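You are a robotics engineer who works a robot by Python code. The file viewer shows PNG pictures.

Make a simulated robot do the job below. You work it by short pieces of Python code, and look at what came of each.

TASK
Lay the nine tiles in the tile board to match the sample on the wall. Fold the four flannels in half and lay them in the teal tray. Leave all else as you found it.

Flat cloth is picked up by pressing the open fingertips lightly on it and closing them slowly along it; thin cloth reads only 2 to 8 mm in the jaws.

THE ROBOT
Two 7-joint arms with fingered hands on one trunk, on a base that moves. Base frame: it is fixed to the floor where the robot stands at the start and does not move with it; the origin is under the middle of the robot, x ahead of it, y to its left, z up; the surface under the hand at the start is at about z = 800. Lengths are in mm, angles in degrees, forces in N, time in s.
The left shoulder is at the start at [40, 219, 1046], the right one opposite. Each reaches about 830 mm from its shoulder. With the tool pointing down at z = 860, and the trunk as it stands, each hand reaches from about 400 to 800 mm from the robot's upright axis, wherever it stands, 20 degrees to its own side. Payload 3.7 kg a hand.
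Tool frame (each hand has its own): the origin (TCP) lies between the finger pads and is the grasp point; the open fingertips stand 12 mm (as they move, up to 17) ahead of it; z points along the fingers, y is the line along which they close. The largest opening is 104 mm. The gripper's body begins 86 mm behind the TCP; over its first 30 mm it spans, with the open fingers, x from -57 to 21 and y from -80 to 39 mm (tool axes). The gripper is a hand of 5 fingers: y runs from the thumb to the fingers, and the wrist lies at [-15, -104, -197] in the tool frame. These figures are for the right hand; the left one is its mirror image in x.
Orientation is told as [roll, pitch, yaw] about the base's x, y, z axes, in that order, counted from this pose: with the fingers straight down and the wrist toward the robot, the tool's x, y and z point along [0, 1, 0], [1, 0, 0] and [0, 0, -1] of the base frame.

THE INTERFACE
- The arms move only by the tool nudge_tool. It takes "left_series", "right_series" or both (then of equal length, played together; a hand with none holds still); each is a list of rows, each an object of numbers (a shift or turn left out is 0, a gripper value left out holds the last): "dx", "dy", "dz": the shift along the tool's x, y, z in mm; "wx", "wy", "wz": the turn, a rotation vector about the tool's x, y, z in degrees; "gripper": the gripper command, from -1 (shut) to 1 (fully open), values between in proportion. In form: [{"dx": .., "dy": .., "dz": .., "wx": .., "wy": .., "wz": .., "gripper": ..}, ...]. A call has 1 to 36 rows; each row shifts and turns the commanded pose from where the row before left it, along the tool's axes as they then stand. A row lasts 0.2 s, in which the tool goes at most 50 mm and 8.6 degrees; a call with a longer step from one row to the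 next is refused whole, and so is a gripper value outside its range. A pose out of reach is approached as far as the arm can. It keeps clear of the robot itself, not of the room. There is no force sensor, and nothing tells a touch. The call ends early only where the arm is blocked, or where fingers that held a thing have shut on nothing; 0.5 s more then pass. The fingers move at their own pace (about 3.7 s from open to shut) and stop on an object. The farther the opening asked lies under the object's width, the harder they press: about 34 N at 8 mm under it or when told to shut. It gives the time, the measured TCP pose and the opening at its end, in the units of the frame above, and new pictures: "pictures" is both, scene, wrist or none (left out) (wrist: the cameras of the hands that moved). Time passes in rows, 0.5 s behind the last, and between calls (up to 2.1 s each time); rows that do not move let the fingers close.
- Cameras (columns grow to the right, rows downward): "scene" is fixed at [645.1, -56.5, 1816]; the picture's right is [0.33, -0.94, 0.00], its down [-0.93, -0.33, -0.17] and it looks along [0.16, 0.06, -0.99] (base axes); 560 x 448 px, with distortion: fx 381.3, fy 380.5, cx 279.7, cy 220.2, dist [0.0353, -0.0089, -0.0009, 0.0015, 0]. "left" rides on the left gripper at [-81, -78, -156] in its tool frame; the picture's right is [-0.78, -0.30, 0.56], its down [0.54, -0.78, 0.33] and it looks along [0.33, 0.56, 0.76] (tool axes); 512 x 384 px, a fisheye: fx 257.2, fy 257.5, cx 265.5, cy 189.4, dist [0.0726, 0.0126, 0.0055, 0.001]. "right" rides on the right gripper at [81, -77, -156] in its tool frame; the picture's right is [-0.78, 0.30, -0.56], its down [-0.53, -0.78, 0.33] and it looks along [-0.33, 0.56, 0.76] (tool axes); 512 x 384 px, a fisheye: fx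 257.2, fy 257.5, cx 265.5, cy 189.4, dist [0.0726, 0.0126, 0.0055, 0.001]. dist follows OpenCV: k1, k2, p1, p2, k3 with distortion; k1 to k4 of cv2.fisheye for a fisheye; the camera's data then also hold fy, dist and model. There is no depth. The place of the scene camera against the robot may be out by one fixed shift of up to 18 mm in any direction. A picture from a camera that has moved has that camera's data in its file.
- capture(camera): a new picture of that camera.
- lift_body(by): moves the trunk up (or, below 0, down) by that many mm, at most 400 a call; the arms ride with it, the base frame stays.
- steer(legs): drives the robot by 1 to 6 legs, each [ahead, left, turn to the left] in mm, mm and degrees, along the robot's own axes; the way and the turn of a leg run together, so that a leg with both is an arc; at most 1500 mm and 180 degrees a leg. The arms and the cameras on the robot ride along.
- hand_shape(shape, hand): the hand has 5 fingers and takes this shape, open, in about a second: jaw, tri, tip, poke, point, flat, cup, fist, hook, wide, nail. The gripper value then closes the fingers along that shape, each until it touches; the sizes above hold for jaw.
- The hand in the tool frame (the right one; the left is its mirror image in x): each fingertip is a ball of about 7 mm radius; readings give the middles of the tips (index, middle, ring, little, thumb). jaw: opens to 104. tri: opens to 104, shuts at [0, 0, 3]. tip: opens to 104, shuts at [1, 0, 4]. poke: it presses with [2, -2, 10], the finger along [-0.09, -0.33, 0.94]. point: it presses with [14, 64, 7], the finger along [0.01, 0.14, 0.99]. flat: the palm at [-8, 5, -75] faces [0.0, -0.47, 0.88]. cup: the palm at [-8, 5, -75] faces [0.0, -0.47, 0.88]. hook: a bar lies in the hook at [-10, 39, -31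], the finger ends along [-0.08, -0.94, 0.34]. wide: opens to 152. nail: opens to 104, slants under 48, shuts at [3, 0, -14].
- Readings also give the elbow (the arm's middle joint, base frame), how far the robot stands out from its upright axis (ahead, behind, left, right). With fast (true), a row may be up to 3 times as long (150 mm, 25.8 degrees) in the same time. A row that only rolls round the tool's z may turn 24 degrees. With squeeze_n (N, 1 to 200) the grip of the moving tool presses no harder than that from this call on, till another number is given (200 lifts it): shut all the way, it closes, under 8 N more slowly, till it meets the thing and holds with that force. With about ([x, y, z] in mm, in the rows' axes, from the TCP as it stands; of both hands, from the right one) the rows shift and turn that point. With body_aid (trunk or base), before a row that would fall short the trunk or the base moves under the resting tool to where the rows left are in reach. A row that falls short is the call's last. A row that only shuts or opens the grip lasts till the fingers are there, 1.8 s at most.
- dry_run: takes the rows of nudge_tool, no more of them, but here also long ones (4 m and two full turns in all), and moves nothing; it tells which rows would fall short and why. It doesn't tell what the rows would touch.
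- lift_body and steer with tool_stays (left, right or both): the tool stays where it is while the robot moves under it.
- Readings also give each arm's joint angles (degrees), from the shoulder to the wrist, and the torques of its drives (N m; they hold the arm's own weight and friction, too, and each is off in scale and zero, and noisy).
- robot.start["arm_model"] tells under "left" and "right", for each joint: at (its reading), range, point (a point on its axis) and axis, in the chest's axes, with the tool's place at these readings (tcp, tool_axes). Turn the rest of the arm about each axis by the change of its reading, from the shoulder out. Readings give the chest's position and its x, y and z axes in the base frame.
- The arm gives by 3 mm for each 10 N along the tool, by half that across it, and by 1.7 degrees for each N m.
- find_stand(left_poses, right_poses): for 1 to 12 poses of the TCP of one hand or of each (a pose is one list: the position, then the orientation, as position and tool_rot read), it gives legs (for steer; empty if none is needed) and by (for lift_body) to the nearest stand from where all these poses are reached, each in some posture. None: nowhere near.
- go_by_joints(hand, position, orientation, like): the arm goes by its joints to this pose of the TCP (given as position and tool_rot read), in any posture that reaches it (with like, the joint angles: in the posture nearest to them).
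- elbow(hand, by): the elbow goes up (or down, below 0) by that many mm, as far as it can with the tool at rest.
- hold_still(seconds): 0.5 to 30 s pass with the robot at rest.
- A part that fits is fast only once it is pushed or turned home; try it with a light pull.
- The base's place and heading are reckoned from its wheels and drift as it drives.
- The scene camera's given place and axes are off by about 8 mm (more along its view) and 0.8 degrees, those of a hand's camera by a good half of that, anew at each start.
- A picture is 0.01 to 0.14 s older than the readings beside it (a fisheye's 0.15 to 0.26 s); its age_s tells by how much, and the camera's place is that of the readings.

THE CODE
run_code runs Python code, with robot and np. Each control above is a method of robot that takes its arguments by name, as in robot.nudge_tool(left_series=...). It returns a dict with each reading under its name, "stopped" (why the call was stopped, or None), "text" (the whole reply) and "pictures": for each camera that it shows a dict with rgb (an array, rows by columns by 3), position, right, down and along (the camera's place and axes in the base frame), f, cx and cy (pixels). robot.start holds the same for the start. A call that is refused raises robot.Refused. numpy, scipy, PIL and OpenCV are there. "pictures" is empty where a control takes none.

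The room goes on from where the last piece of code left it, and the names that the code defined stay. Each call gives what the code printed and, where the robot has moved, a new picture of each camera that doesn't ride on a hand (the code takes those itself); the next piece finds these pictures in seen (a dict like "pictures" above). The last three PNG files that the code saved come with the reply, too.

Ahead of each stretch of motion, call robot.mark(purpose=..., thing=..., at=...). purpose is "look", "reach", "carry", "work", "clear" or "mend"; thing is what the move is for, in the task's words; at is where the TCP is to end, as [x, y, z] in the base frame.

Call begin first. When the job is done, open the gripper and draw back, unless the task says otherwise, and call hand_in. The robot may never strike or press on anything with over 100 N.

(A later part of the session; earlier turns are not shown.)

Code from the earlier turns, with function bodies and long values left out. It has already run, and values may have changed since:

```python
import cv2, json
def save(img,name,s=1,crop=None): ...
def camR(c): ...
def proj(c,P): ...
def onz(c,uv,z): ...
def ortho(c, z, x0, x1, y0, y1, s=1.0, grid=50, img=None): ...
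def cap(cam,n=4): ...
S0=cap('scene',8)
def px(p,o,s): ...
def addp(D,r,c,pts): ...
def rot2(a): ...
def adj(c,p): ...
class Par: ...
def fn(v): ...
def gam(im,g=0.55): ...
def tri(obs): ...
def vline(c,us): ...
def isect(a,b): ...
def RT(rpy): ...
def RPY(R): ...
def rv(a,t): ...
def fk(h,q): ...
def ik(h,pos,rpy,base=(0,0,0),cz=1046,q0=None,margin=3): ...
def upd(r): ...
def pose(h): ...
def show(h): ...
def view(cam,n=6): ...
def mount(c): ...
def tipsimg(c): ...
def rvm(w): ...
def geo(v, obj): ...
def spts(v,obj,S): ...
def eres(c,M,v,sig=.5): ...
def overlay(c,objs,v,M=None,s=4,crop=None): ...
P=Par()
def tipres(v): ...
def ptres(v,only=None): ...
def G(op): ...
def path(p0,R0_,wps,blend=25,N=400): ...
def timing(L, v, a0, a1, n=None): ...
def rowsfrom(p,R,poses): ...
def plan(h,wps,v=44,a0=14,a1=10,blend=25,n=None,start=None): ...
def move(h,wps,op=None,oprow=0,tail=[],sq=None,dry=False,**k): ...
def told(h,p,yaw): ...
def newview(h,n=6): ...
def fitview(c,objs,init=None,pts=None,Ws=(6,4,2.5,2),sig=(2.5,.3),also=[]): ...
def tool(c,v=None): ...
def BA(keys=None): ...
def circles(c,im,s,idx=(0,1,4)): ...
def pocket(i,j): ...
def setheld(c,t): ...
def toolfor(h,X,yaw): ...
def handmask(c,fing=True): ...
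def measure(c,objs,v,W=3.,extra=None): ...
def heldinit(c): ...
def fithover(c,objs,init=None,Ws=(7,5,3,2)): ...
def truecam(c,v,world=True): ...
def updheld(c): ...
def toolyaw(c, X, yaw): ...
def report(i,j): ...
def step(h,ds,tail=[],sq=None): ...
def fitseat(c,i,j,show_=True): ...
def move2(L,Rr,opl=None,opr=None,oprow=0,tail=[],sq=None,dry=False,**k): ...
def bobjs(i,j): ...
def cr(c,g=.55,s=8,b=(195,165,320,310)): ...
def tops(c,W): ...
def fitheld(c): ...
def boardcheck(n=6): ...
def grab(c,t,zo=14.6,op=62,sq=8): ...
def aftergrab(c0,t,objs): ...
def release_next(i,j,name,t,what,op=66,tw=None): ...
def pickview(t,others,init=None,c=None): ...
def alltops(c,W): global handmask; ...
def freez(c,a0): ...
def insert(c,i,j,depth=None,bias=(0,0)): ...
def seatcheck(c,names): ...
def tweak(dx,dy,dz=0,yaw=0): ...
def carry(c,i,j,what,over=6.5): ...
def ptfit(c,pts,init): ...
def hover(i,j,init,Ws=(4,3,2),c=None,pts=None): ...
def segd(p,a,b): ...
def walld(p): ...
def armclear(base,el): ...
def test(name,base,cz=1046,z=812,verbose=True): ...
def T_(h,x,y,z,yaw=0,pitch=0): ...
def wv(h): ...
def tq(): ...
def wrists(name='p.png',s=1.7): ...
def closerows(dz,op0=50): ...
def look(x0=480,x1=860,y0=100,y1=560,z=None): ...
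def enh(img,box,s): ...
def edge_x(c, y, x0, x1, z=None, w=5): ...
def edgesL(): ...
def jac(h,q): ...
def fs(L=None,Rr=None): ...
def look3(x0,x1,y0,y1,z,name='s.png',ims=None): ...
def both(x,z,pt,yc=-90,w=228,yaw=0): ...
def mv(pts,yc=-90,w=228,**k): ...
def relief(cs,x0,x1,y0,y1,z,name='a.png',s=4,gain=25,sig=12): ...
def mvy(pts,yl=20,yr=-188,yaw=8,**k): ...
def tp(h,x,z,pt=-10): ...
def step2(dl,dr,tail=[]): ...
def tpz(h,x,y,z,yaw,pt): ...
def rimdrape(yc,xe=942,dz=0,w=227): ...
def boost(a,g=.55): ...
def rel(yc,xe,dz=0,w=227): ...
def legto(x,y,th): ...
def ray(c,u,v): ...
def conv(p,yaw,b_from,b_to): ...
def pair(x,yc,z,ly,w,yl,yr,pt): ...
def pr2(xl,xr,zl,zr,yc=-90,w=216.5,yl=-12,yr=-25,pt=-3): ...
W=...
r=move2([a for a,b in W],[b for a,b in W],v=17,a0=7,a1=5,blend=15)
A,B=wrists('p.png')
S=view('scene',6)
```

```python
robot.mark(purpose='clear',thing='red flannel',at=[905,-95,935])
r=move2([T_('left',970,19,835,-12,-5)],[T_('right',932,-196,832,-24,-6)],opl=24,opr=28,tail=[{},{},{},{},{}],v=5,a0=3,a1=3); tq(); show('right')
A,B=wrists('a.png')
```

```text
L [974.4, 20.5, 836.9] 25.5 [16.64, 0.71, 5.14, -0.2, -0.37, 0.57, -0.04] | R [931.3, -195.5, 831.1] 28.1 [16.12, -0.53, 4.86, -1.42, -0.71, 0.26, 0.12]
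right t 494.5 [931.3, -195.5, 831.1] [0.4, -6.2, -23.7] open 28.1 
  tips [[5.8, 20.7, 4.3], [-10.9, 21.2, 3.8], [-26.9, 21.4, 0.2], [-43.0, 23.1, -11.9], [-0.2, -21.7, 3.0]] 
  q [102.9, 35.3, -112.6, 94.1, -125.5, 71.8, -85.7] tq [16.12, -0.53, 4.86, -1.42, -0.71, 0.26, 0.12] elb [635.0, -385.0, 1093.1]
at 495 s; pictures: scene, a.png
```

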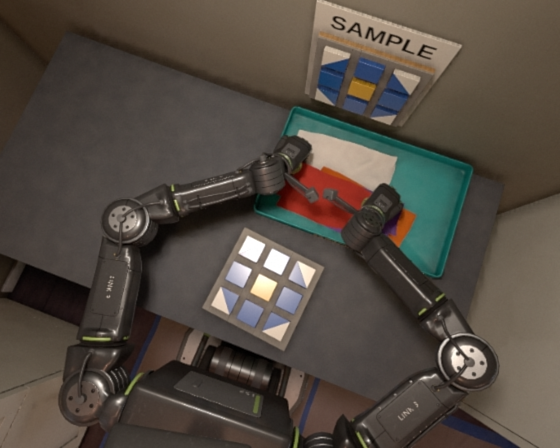

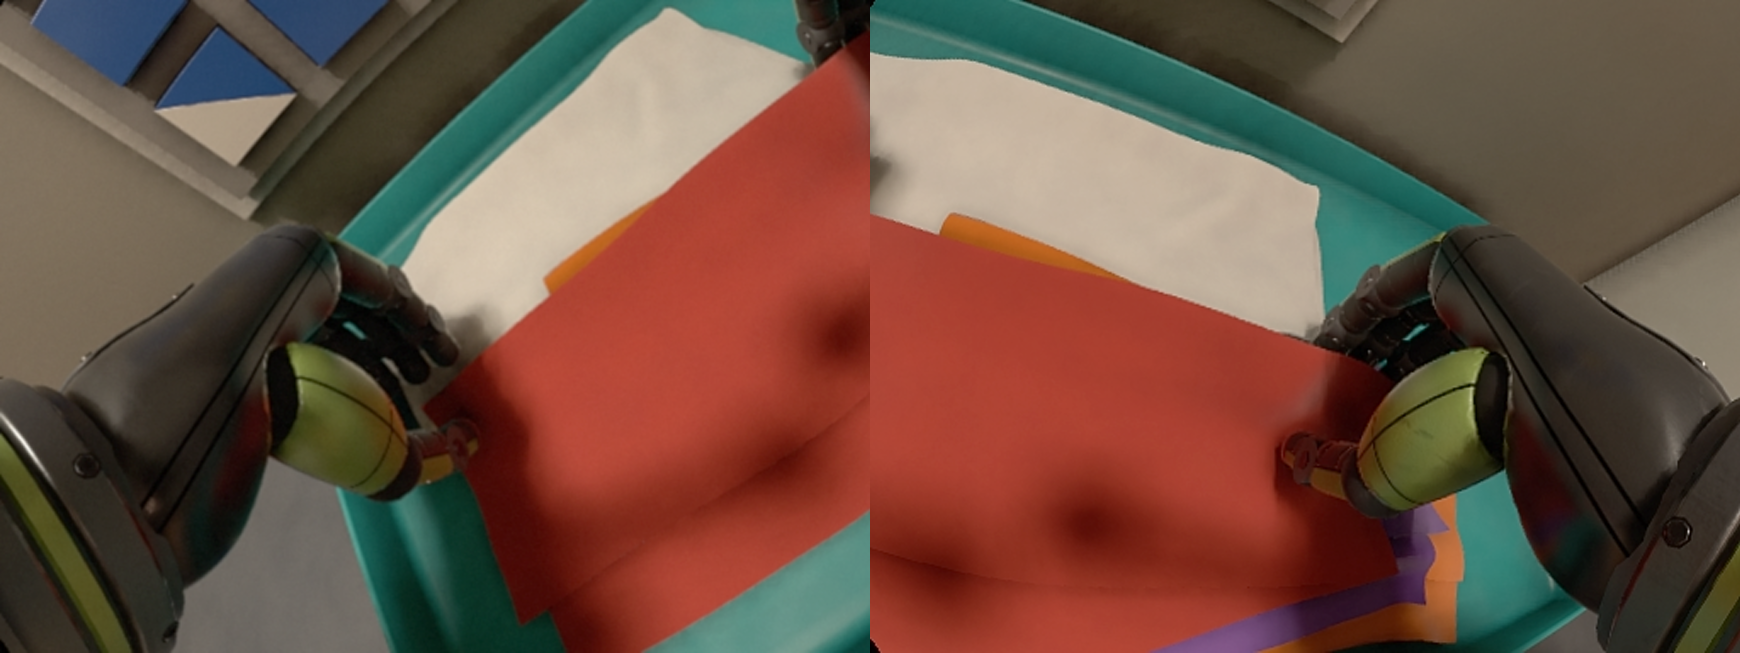

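```python
Lw=[T_('left',972,21,848,-12,-6),T_('left',970,23,870,-11,-6),T_('left',960,26,900,-8,-5),T_('left',905,30,940,0,-3)]
Rw=[T_('right',948,-198,833,-20,-12),T_('right',972,-200,835,-16,-15),T_('right',972,-201,870,-11,-12),T_('right',900,-225,940,0,-3)]
n=len(plan('right',Rw,v=20,a0=5,a1=7,blend=10)); print(n)
move2(Lw,Rw,opl=104,opr=104,oprow=8,v=20,a0=5,a1=7,blend=10,dry=True)
r=move2(Lw,Rw,opl=104,opr=104,oprow=8,v=20,a0=5,a1=7,blend=10,sq=200); tq(); print(r['stopped'])
A,B=wrists('p.png'); S=view('scene',6)
look3(790,1110,-380,100,812,ims=(A,B,S))
```

```text
13
13 every row is in reach
left fingertips at the last pose, as now bent (base frame): [[928.0, 25.0, 938.0], [928.0, 42.0, 938.0], [928.0, 58.0, 942.0], [930.0, 74.0, 954.0], [889.0, 31.0, 937.0]]
right fingertips at the last pose, as now bent (base frame): [[920.0, -221.0, 937.0], [920.0, -238.0, 937.0], [919.0, -254.0, 941.0], [921.0, -270.0, 953.0], [877.0, -227.0, 935.0]]
L [908.4, 30.9, 941.5] 95.0 [15.68, -0.03, 6.05, -1.71, -0.58, 0.22, -0.05] | R [898.2, -227.3, 939.5] 101.9 [14.5, -2.58, 5.3, -2.06, -0.4, -0.19, 0.08]
None
at 500 s; pictures: scene, p.png, s.png
```

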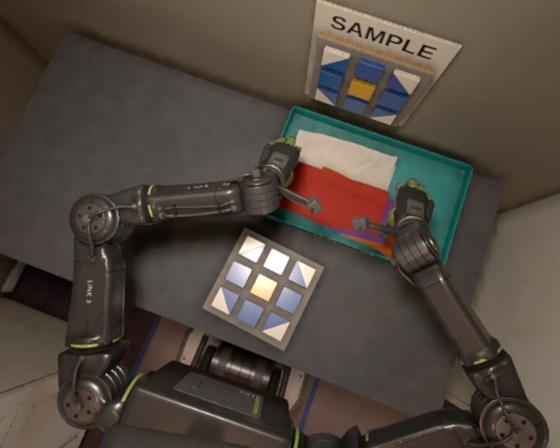

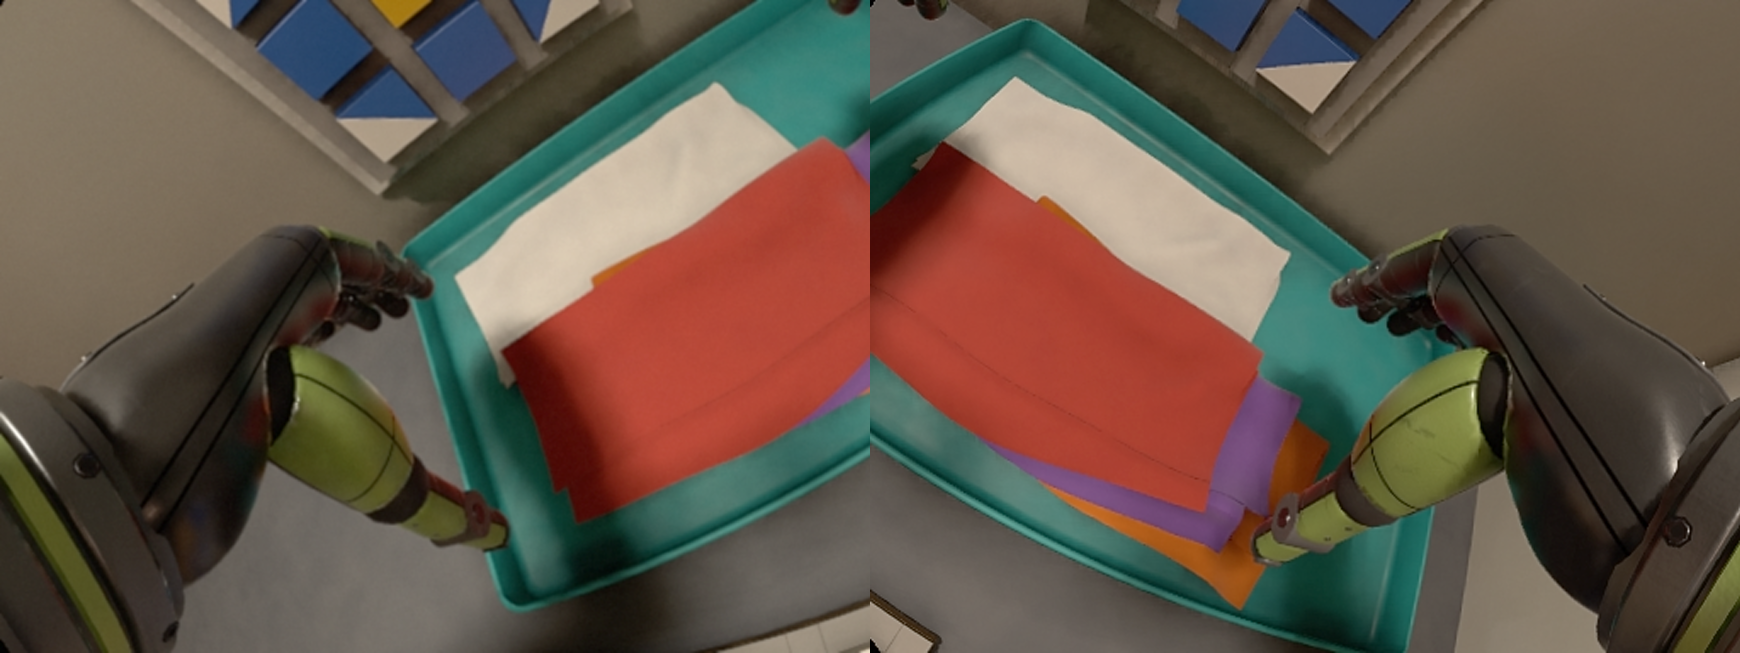

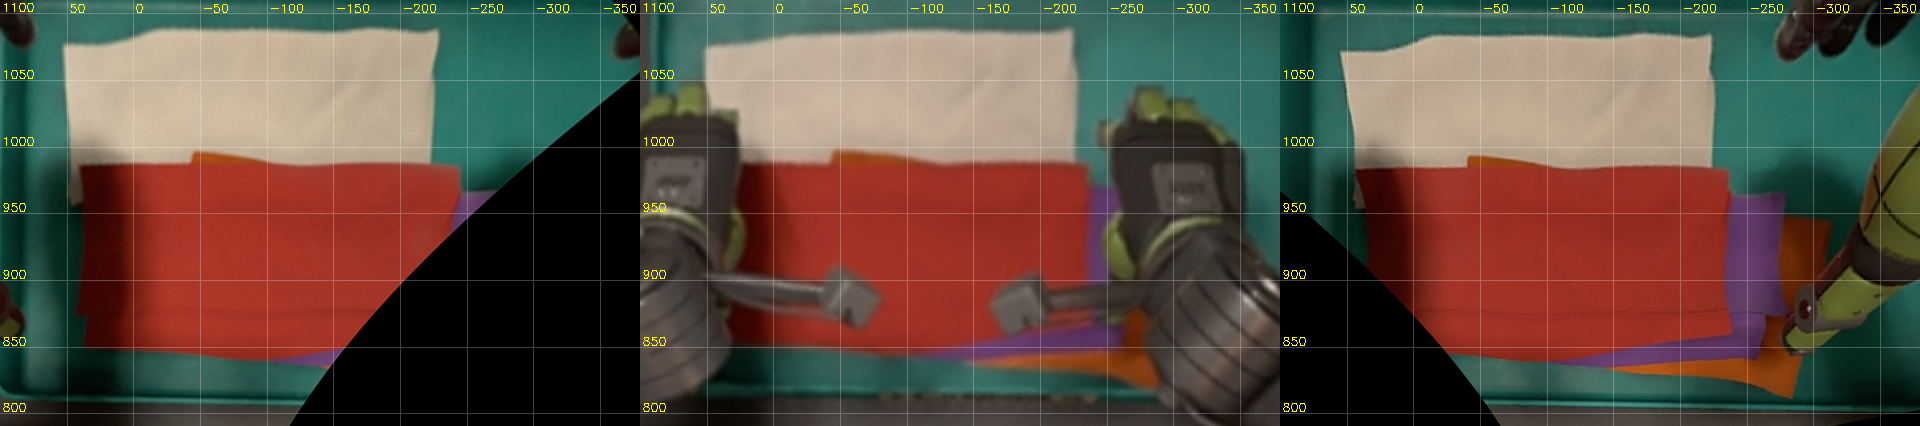

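```python
robot.mark(purpose='clear',thing='flannels and tile board',at=[760,250,1010])
Lw=[T_('left',770,260,1010,0,0)]; Rw=[T_('right',740,-330,1010,0,0)]
move2(Lw,Rw,v=36,a0=10,a1=8,dry=True)
r=move2(Lw,Rw,v=36,a0=10,a1=8); tq(); print(r['stopped'],r['left_elbow'],r['right_elbow'])
A,B=wrists('p.png'); S=view('scene',8)
save(cv2.resize(gam(S['rgb'],.85),None,fx=2.5,fy=2.5,interpolation=cv2.INTER_CUBIC),'sc.png')
```

```text
11 every row is in reach
left fingertips at the last pose, as now bent (base frame): [[831.0, 255.0, 1010.0], [832.0, 272.0, 1008.0], [832.0, 288.0, 1012.0], [829.0, 303.0, 1031.0], [714.0, 260.0, 1011.0]]
right fingertips at the last pose, as now bent (base frame): [[796.0, -325.0, 1005.0], [798.0, -342.0, 1005.0], [798.0, -359.0, 1009.0], [796.0, -374.0, 1028.0], [679.0, -331.0, 1007.0]]
L [773.3, 260.7, 1012.4] 95.0 [10.42, -2.84, 5.12, -2.75, -0.55, 0.4, 0.06] | R [739.1, -330.5, 1009.5] 101.9 [8.49, -6.58, 4.13, -2.05, -0.36, -0.34, 0.04]
None [502.9, 493.1, 1097.9] [434.0, -529.1, 1096.2]
at 506 s; pictures: scene, p.png, sc.png
```

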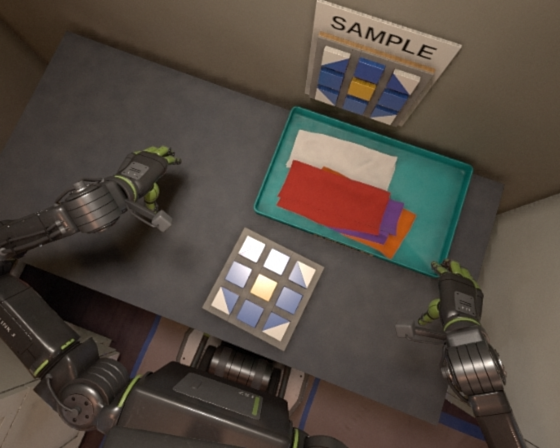

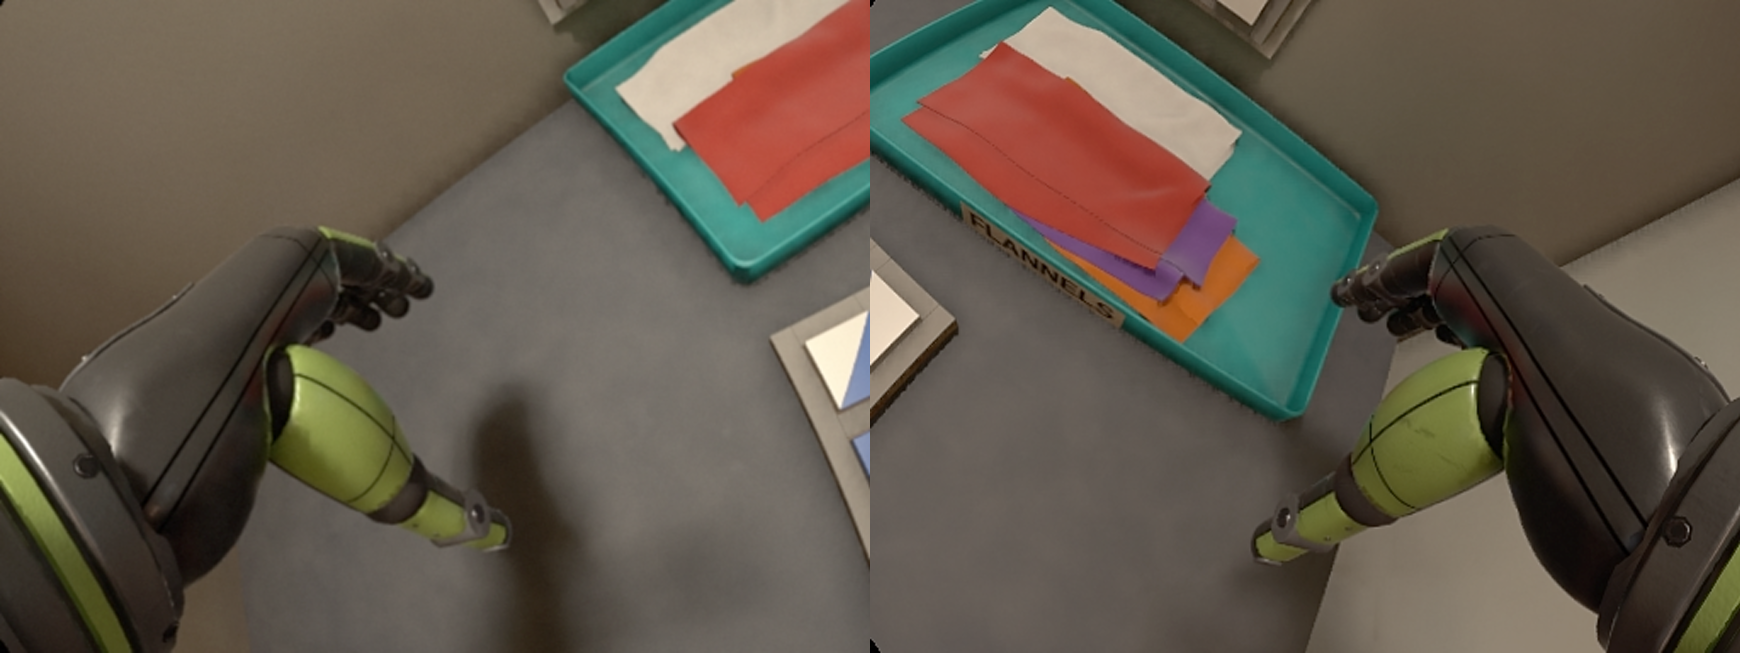

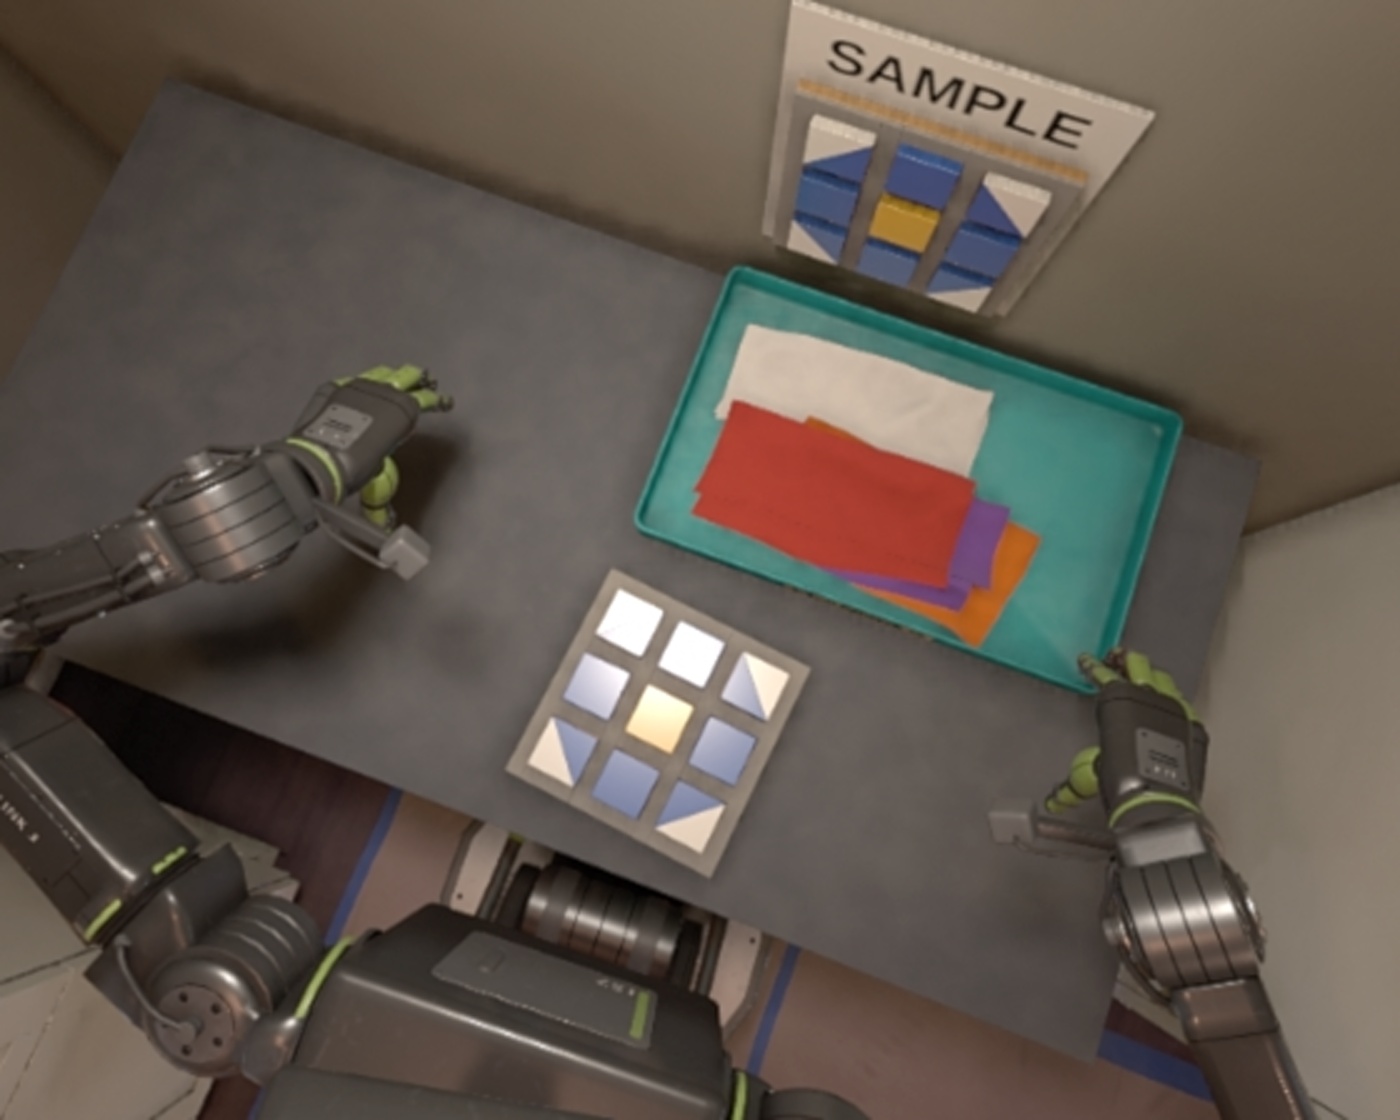

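```python
c,d=boardcheck()
a=ortho(truecam(S,P.v),812,480,1140,-440,160,1.5); b=ortho(truecam(S0,P.v),812,480,1140,-440,160,1.5)
save(np.concatenate([b,a],1),'z.png')
save(cv2.resize(boost(B['rgb'][0:260,0:320],.7),None,fx=4,fy=4,interpolation=cv2.INTER_CUBIC),'r.png')
```

```text
board moved by [ 0.05 -0.05 -0.02]
at 509 s; pictures: z.png, r.png
```

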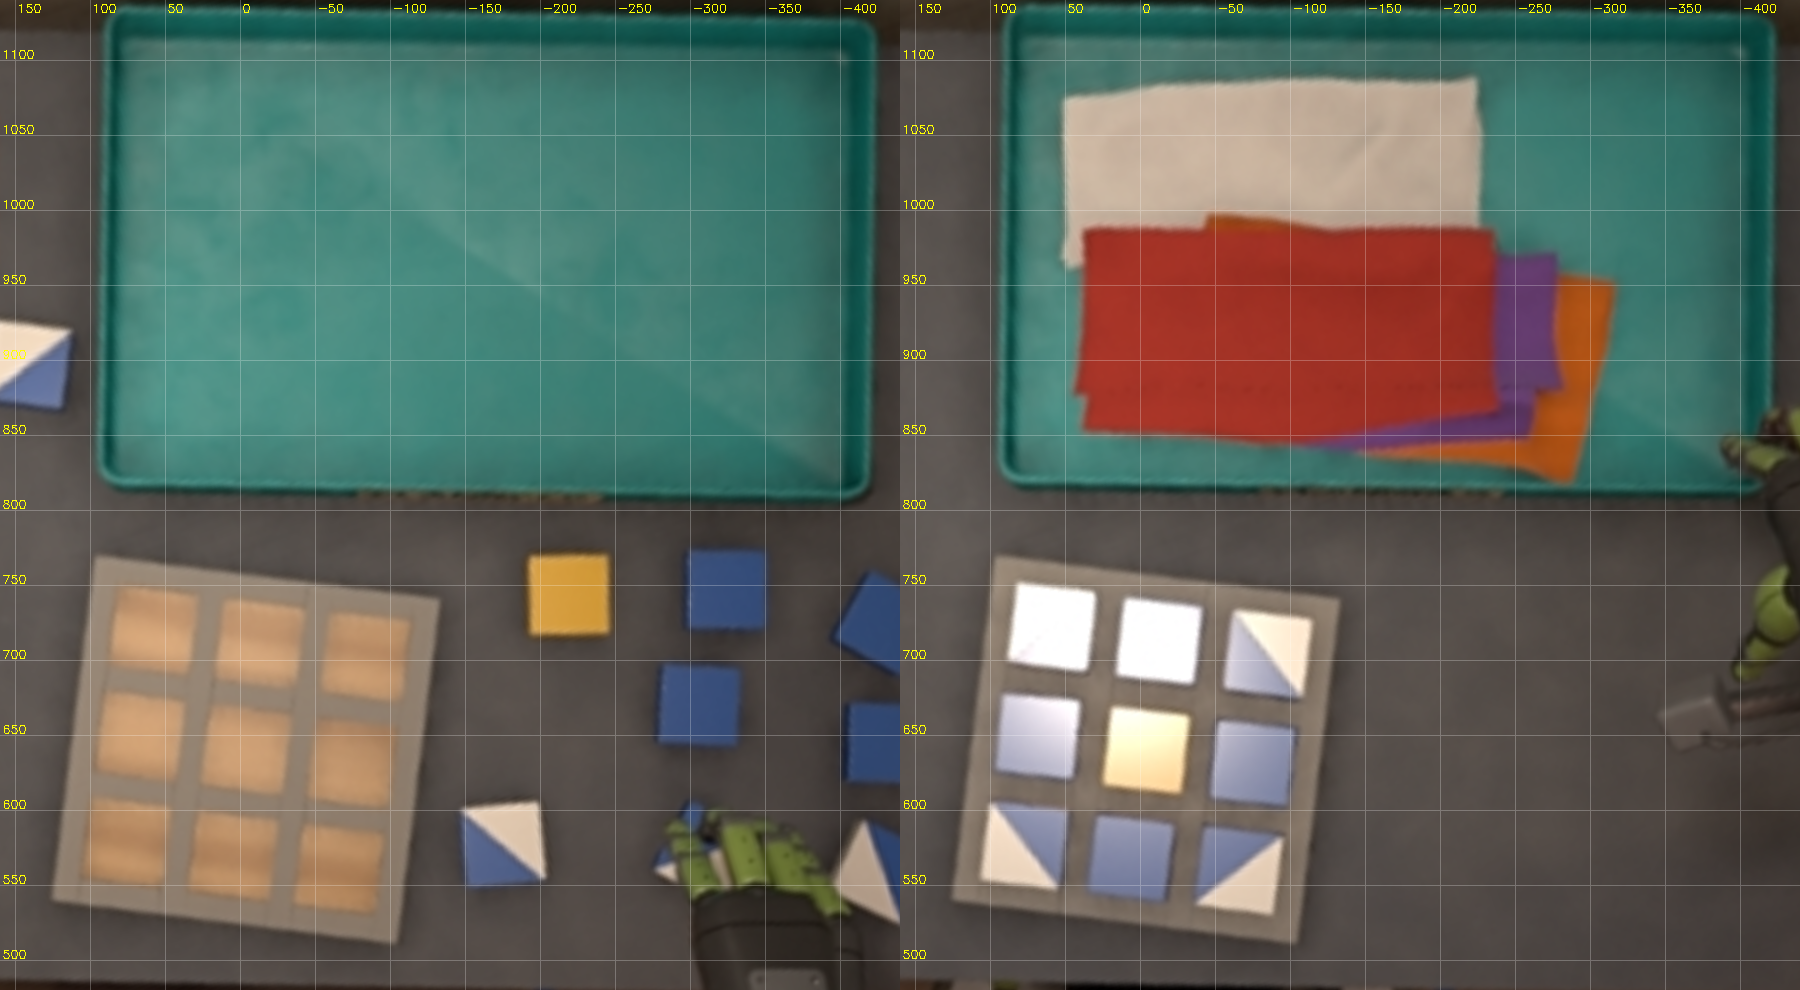

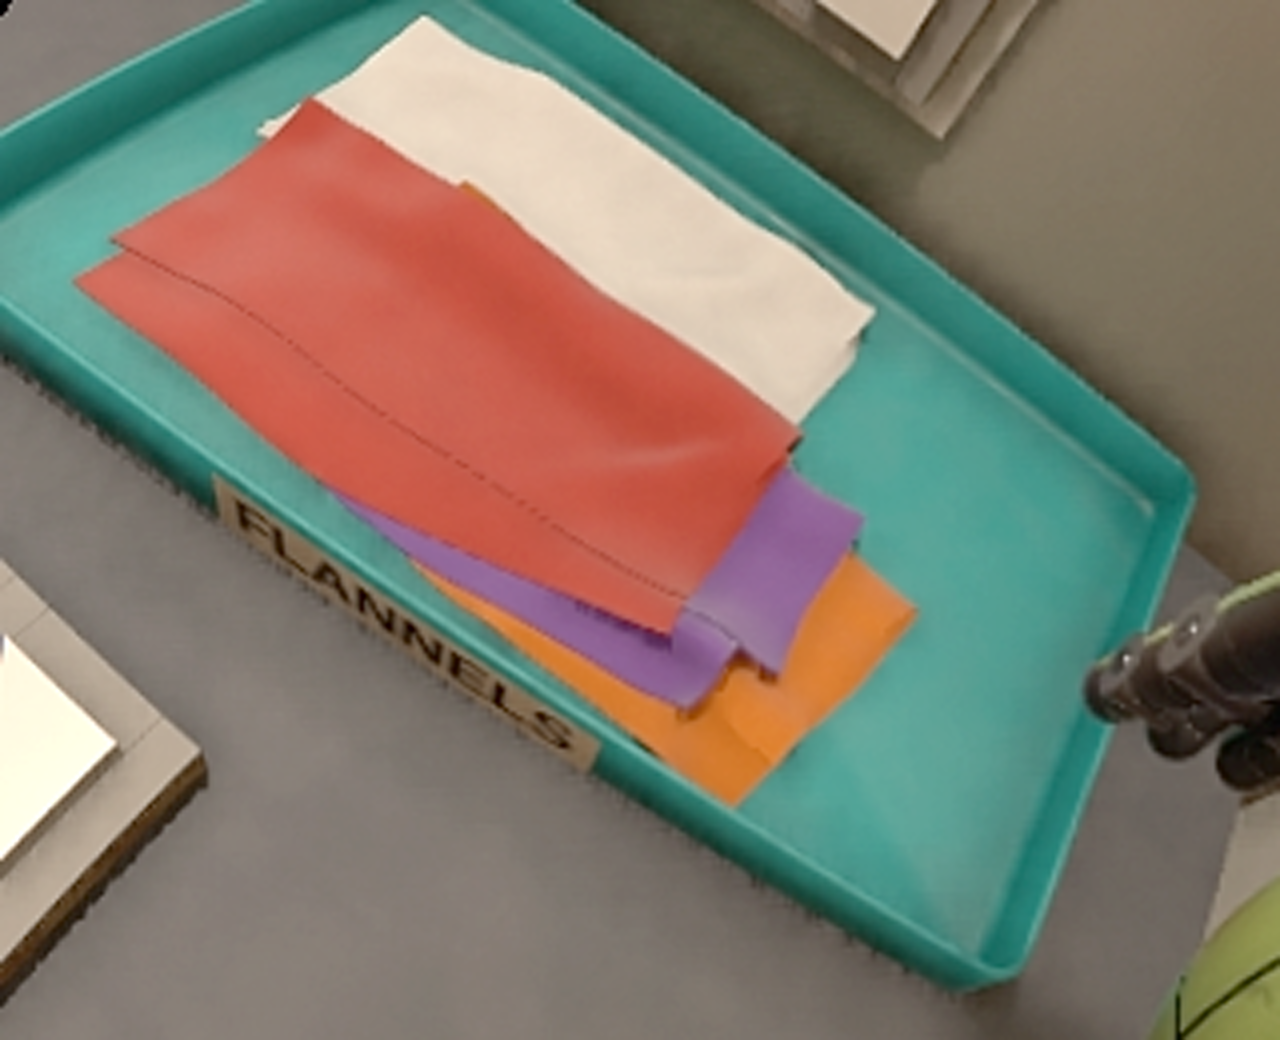

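Request:
hand_in()

```text
Handed in.
```

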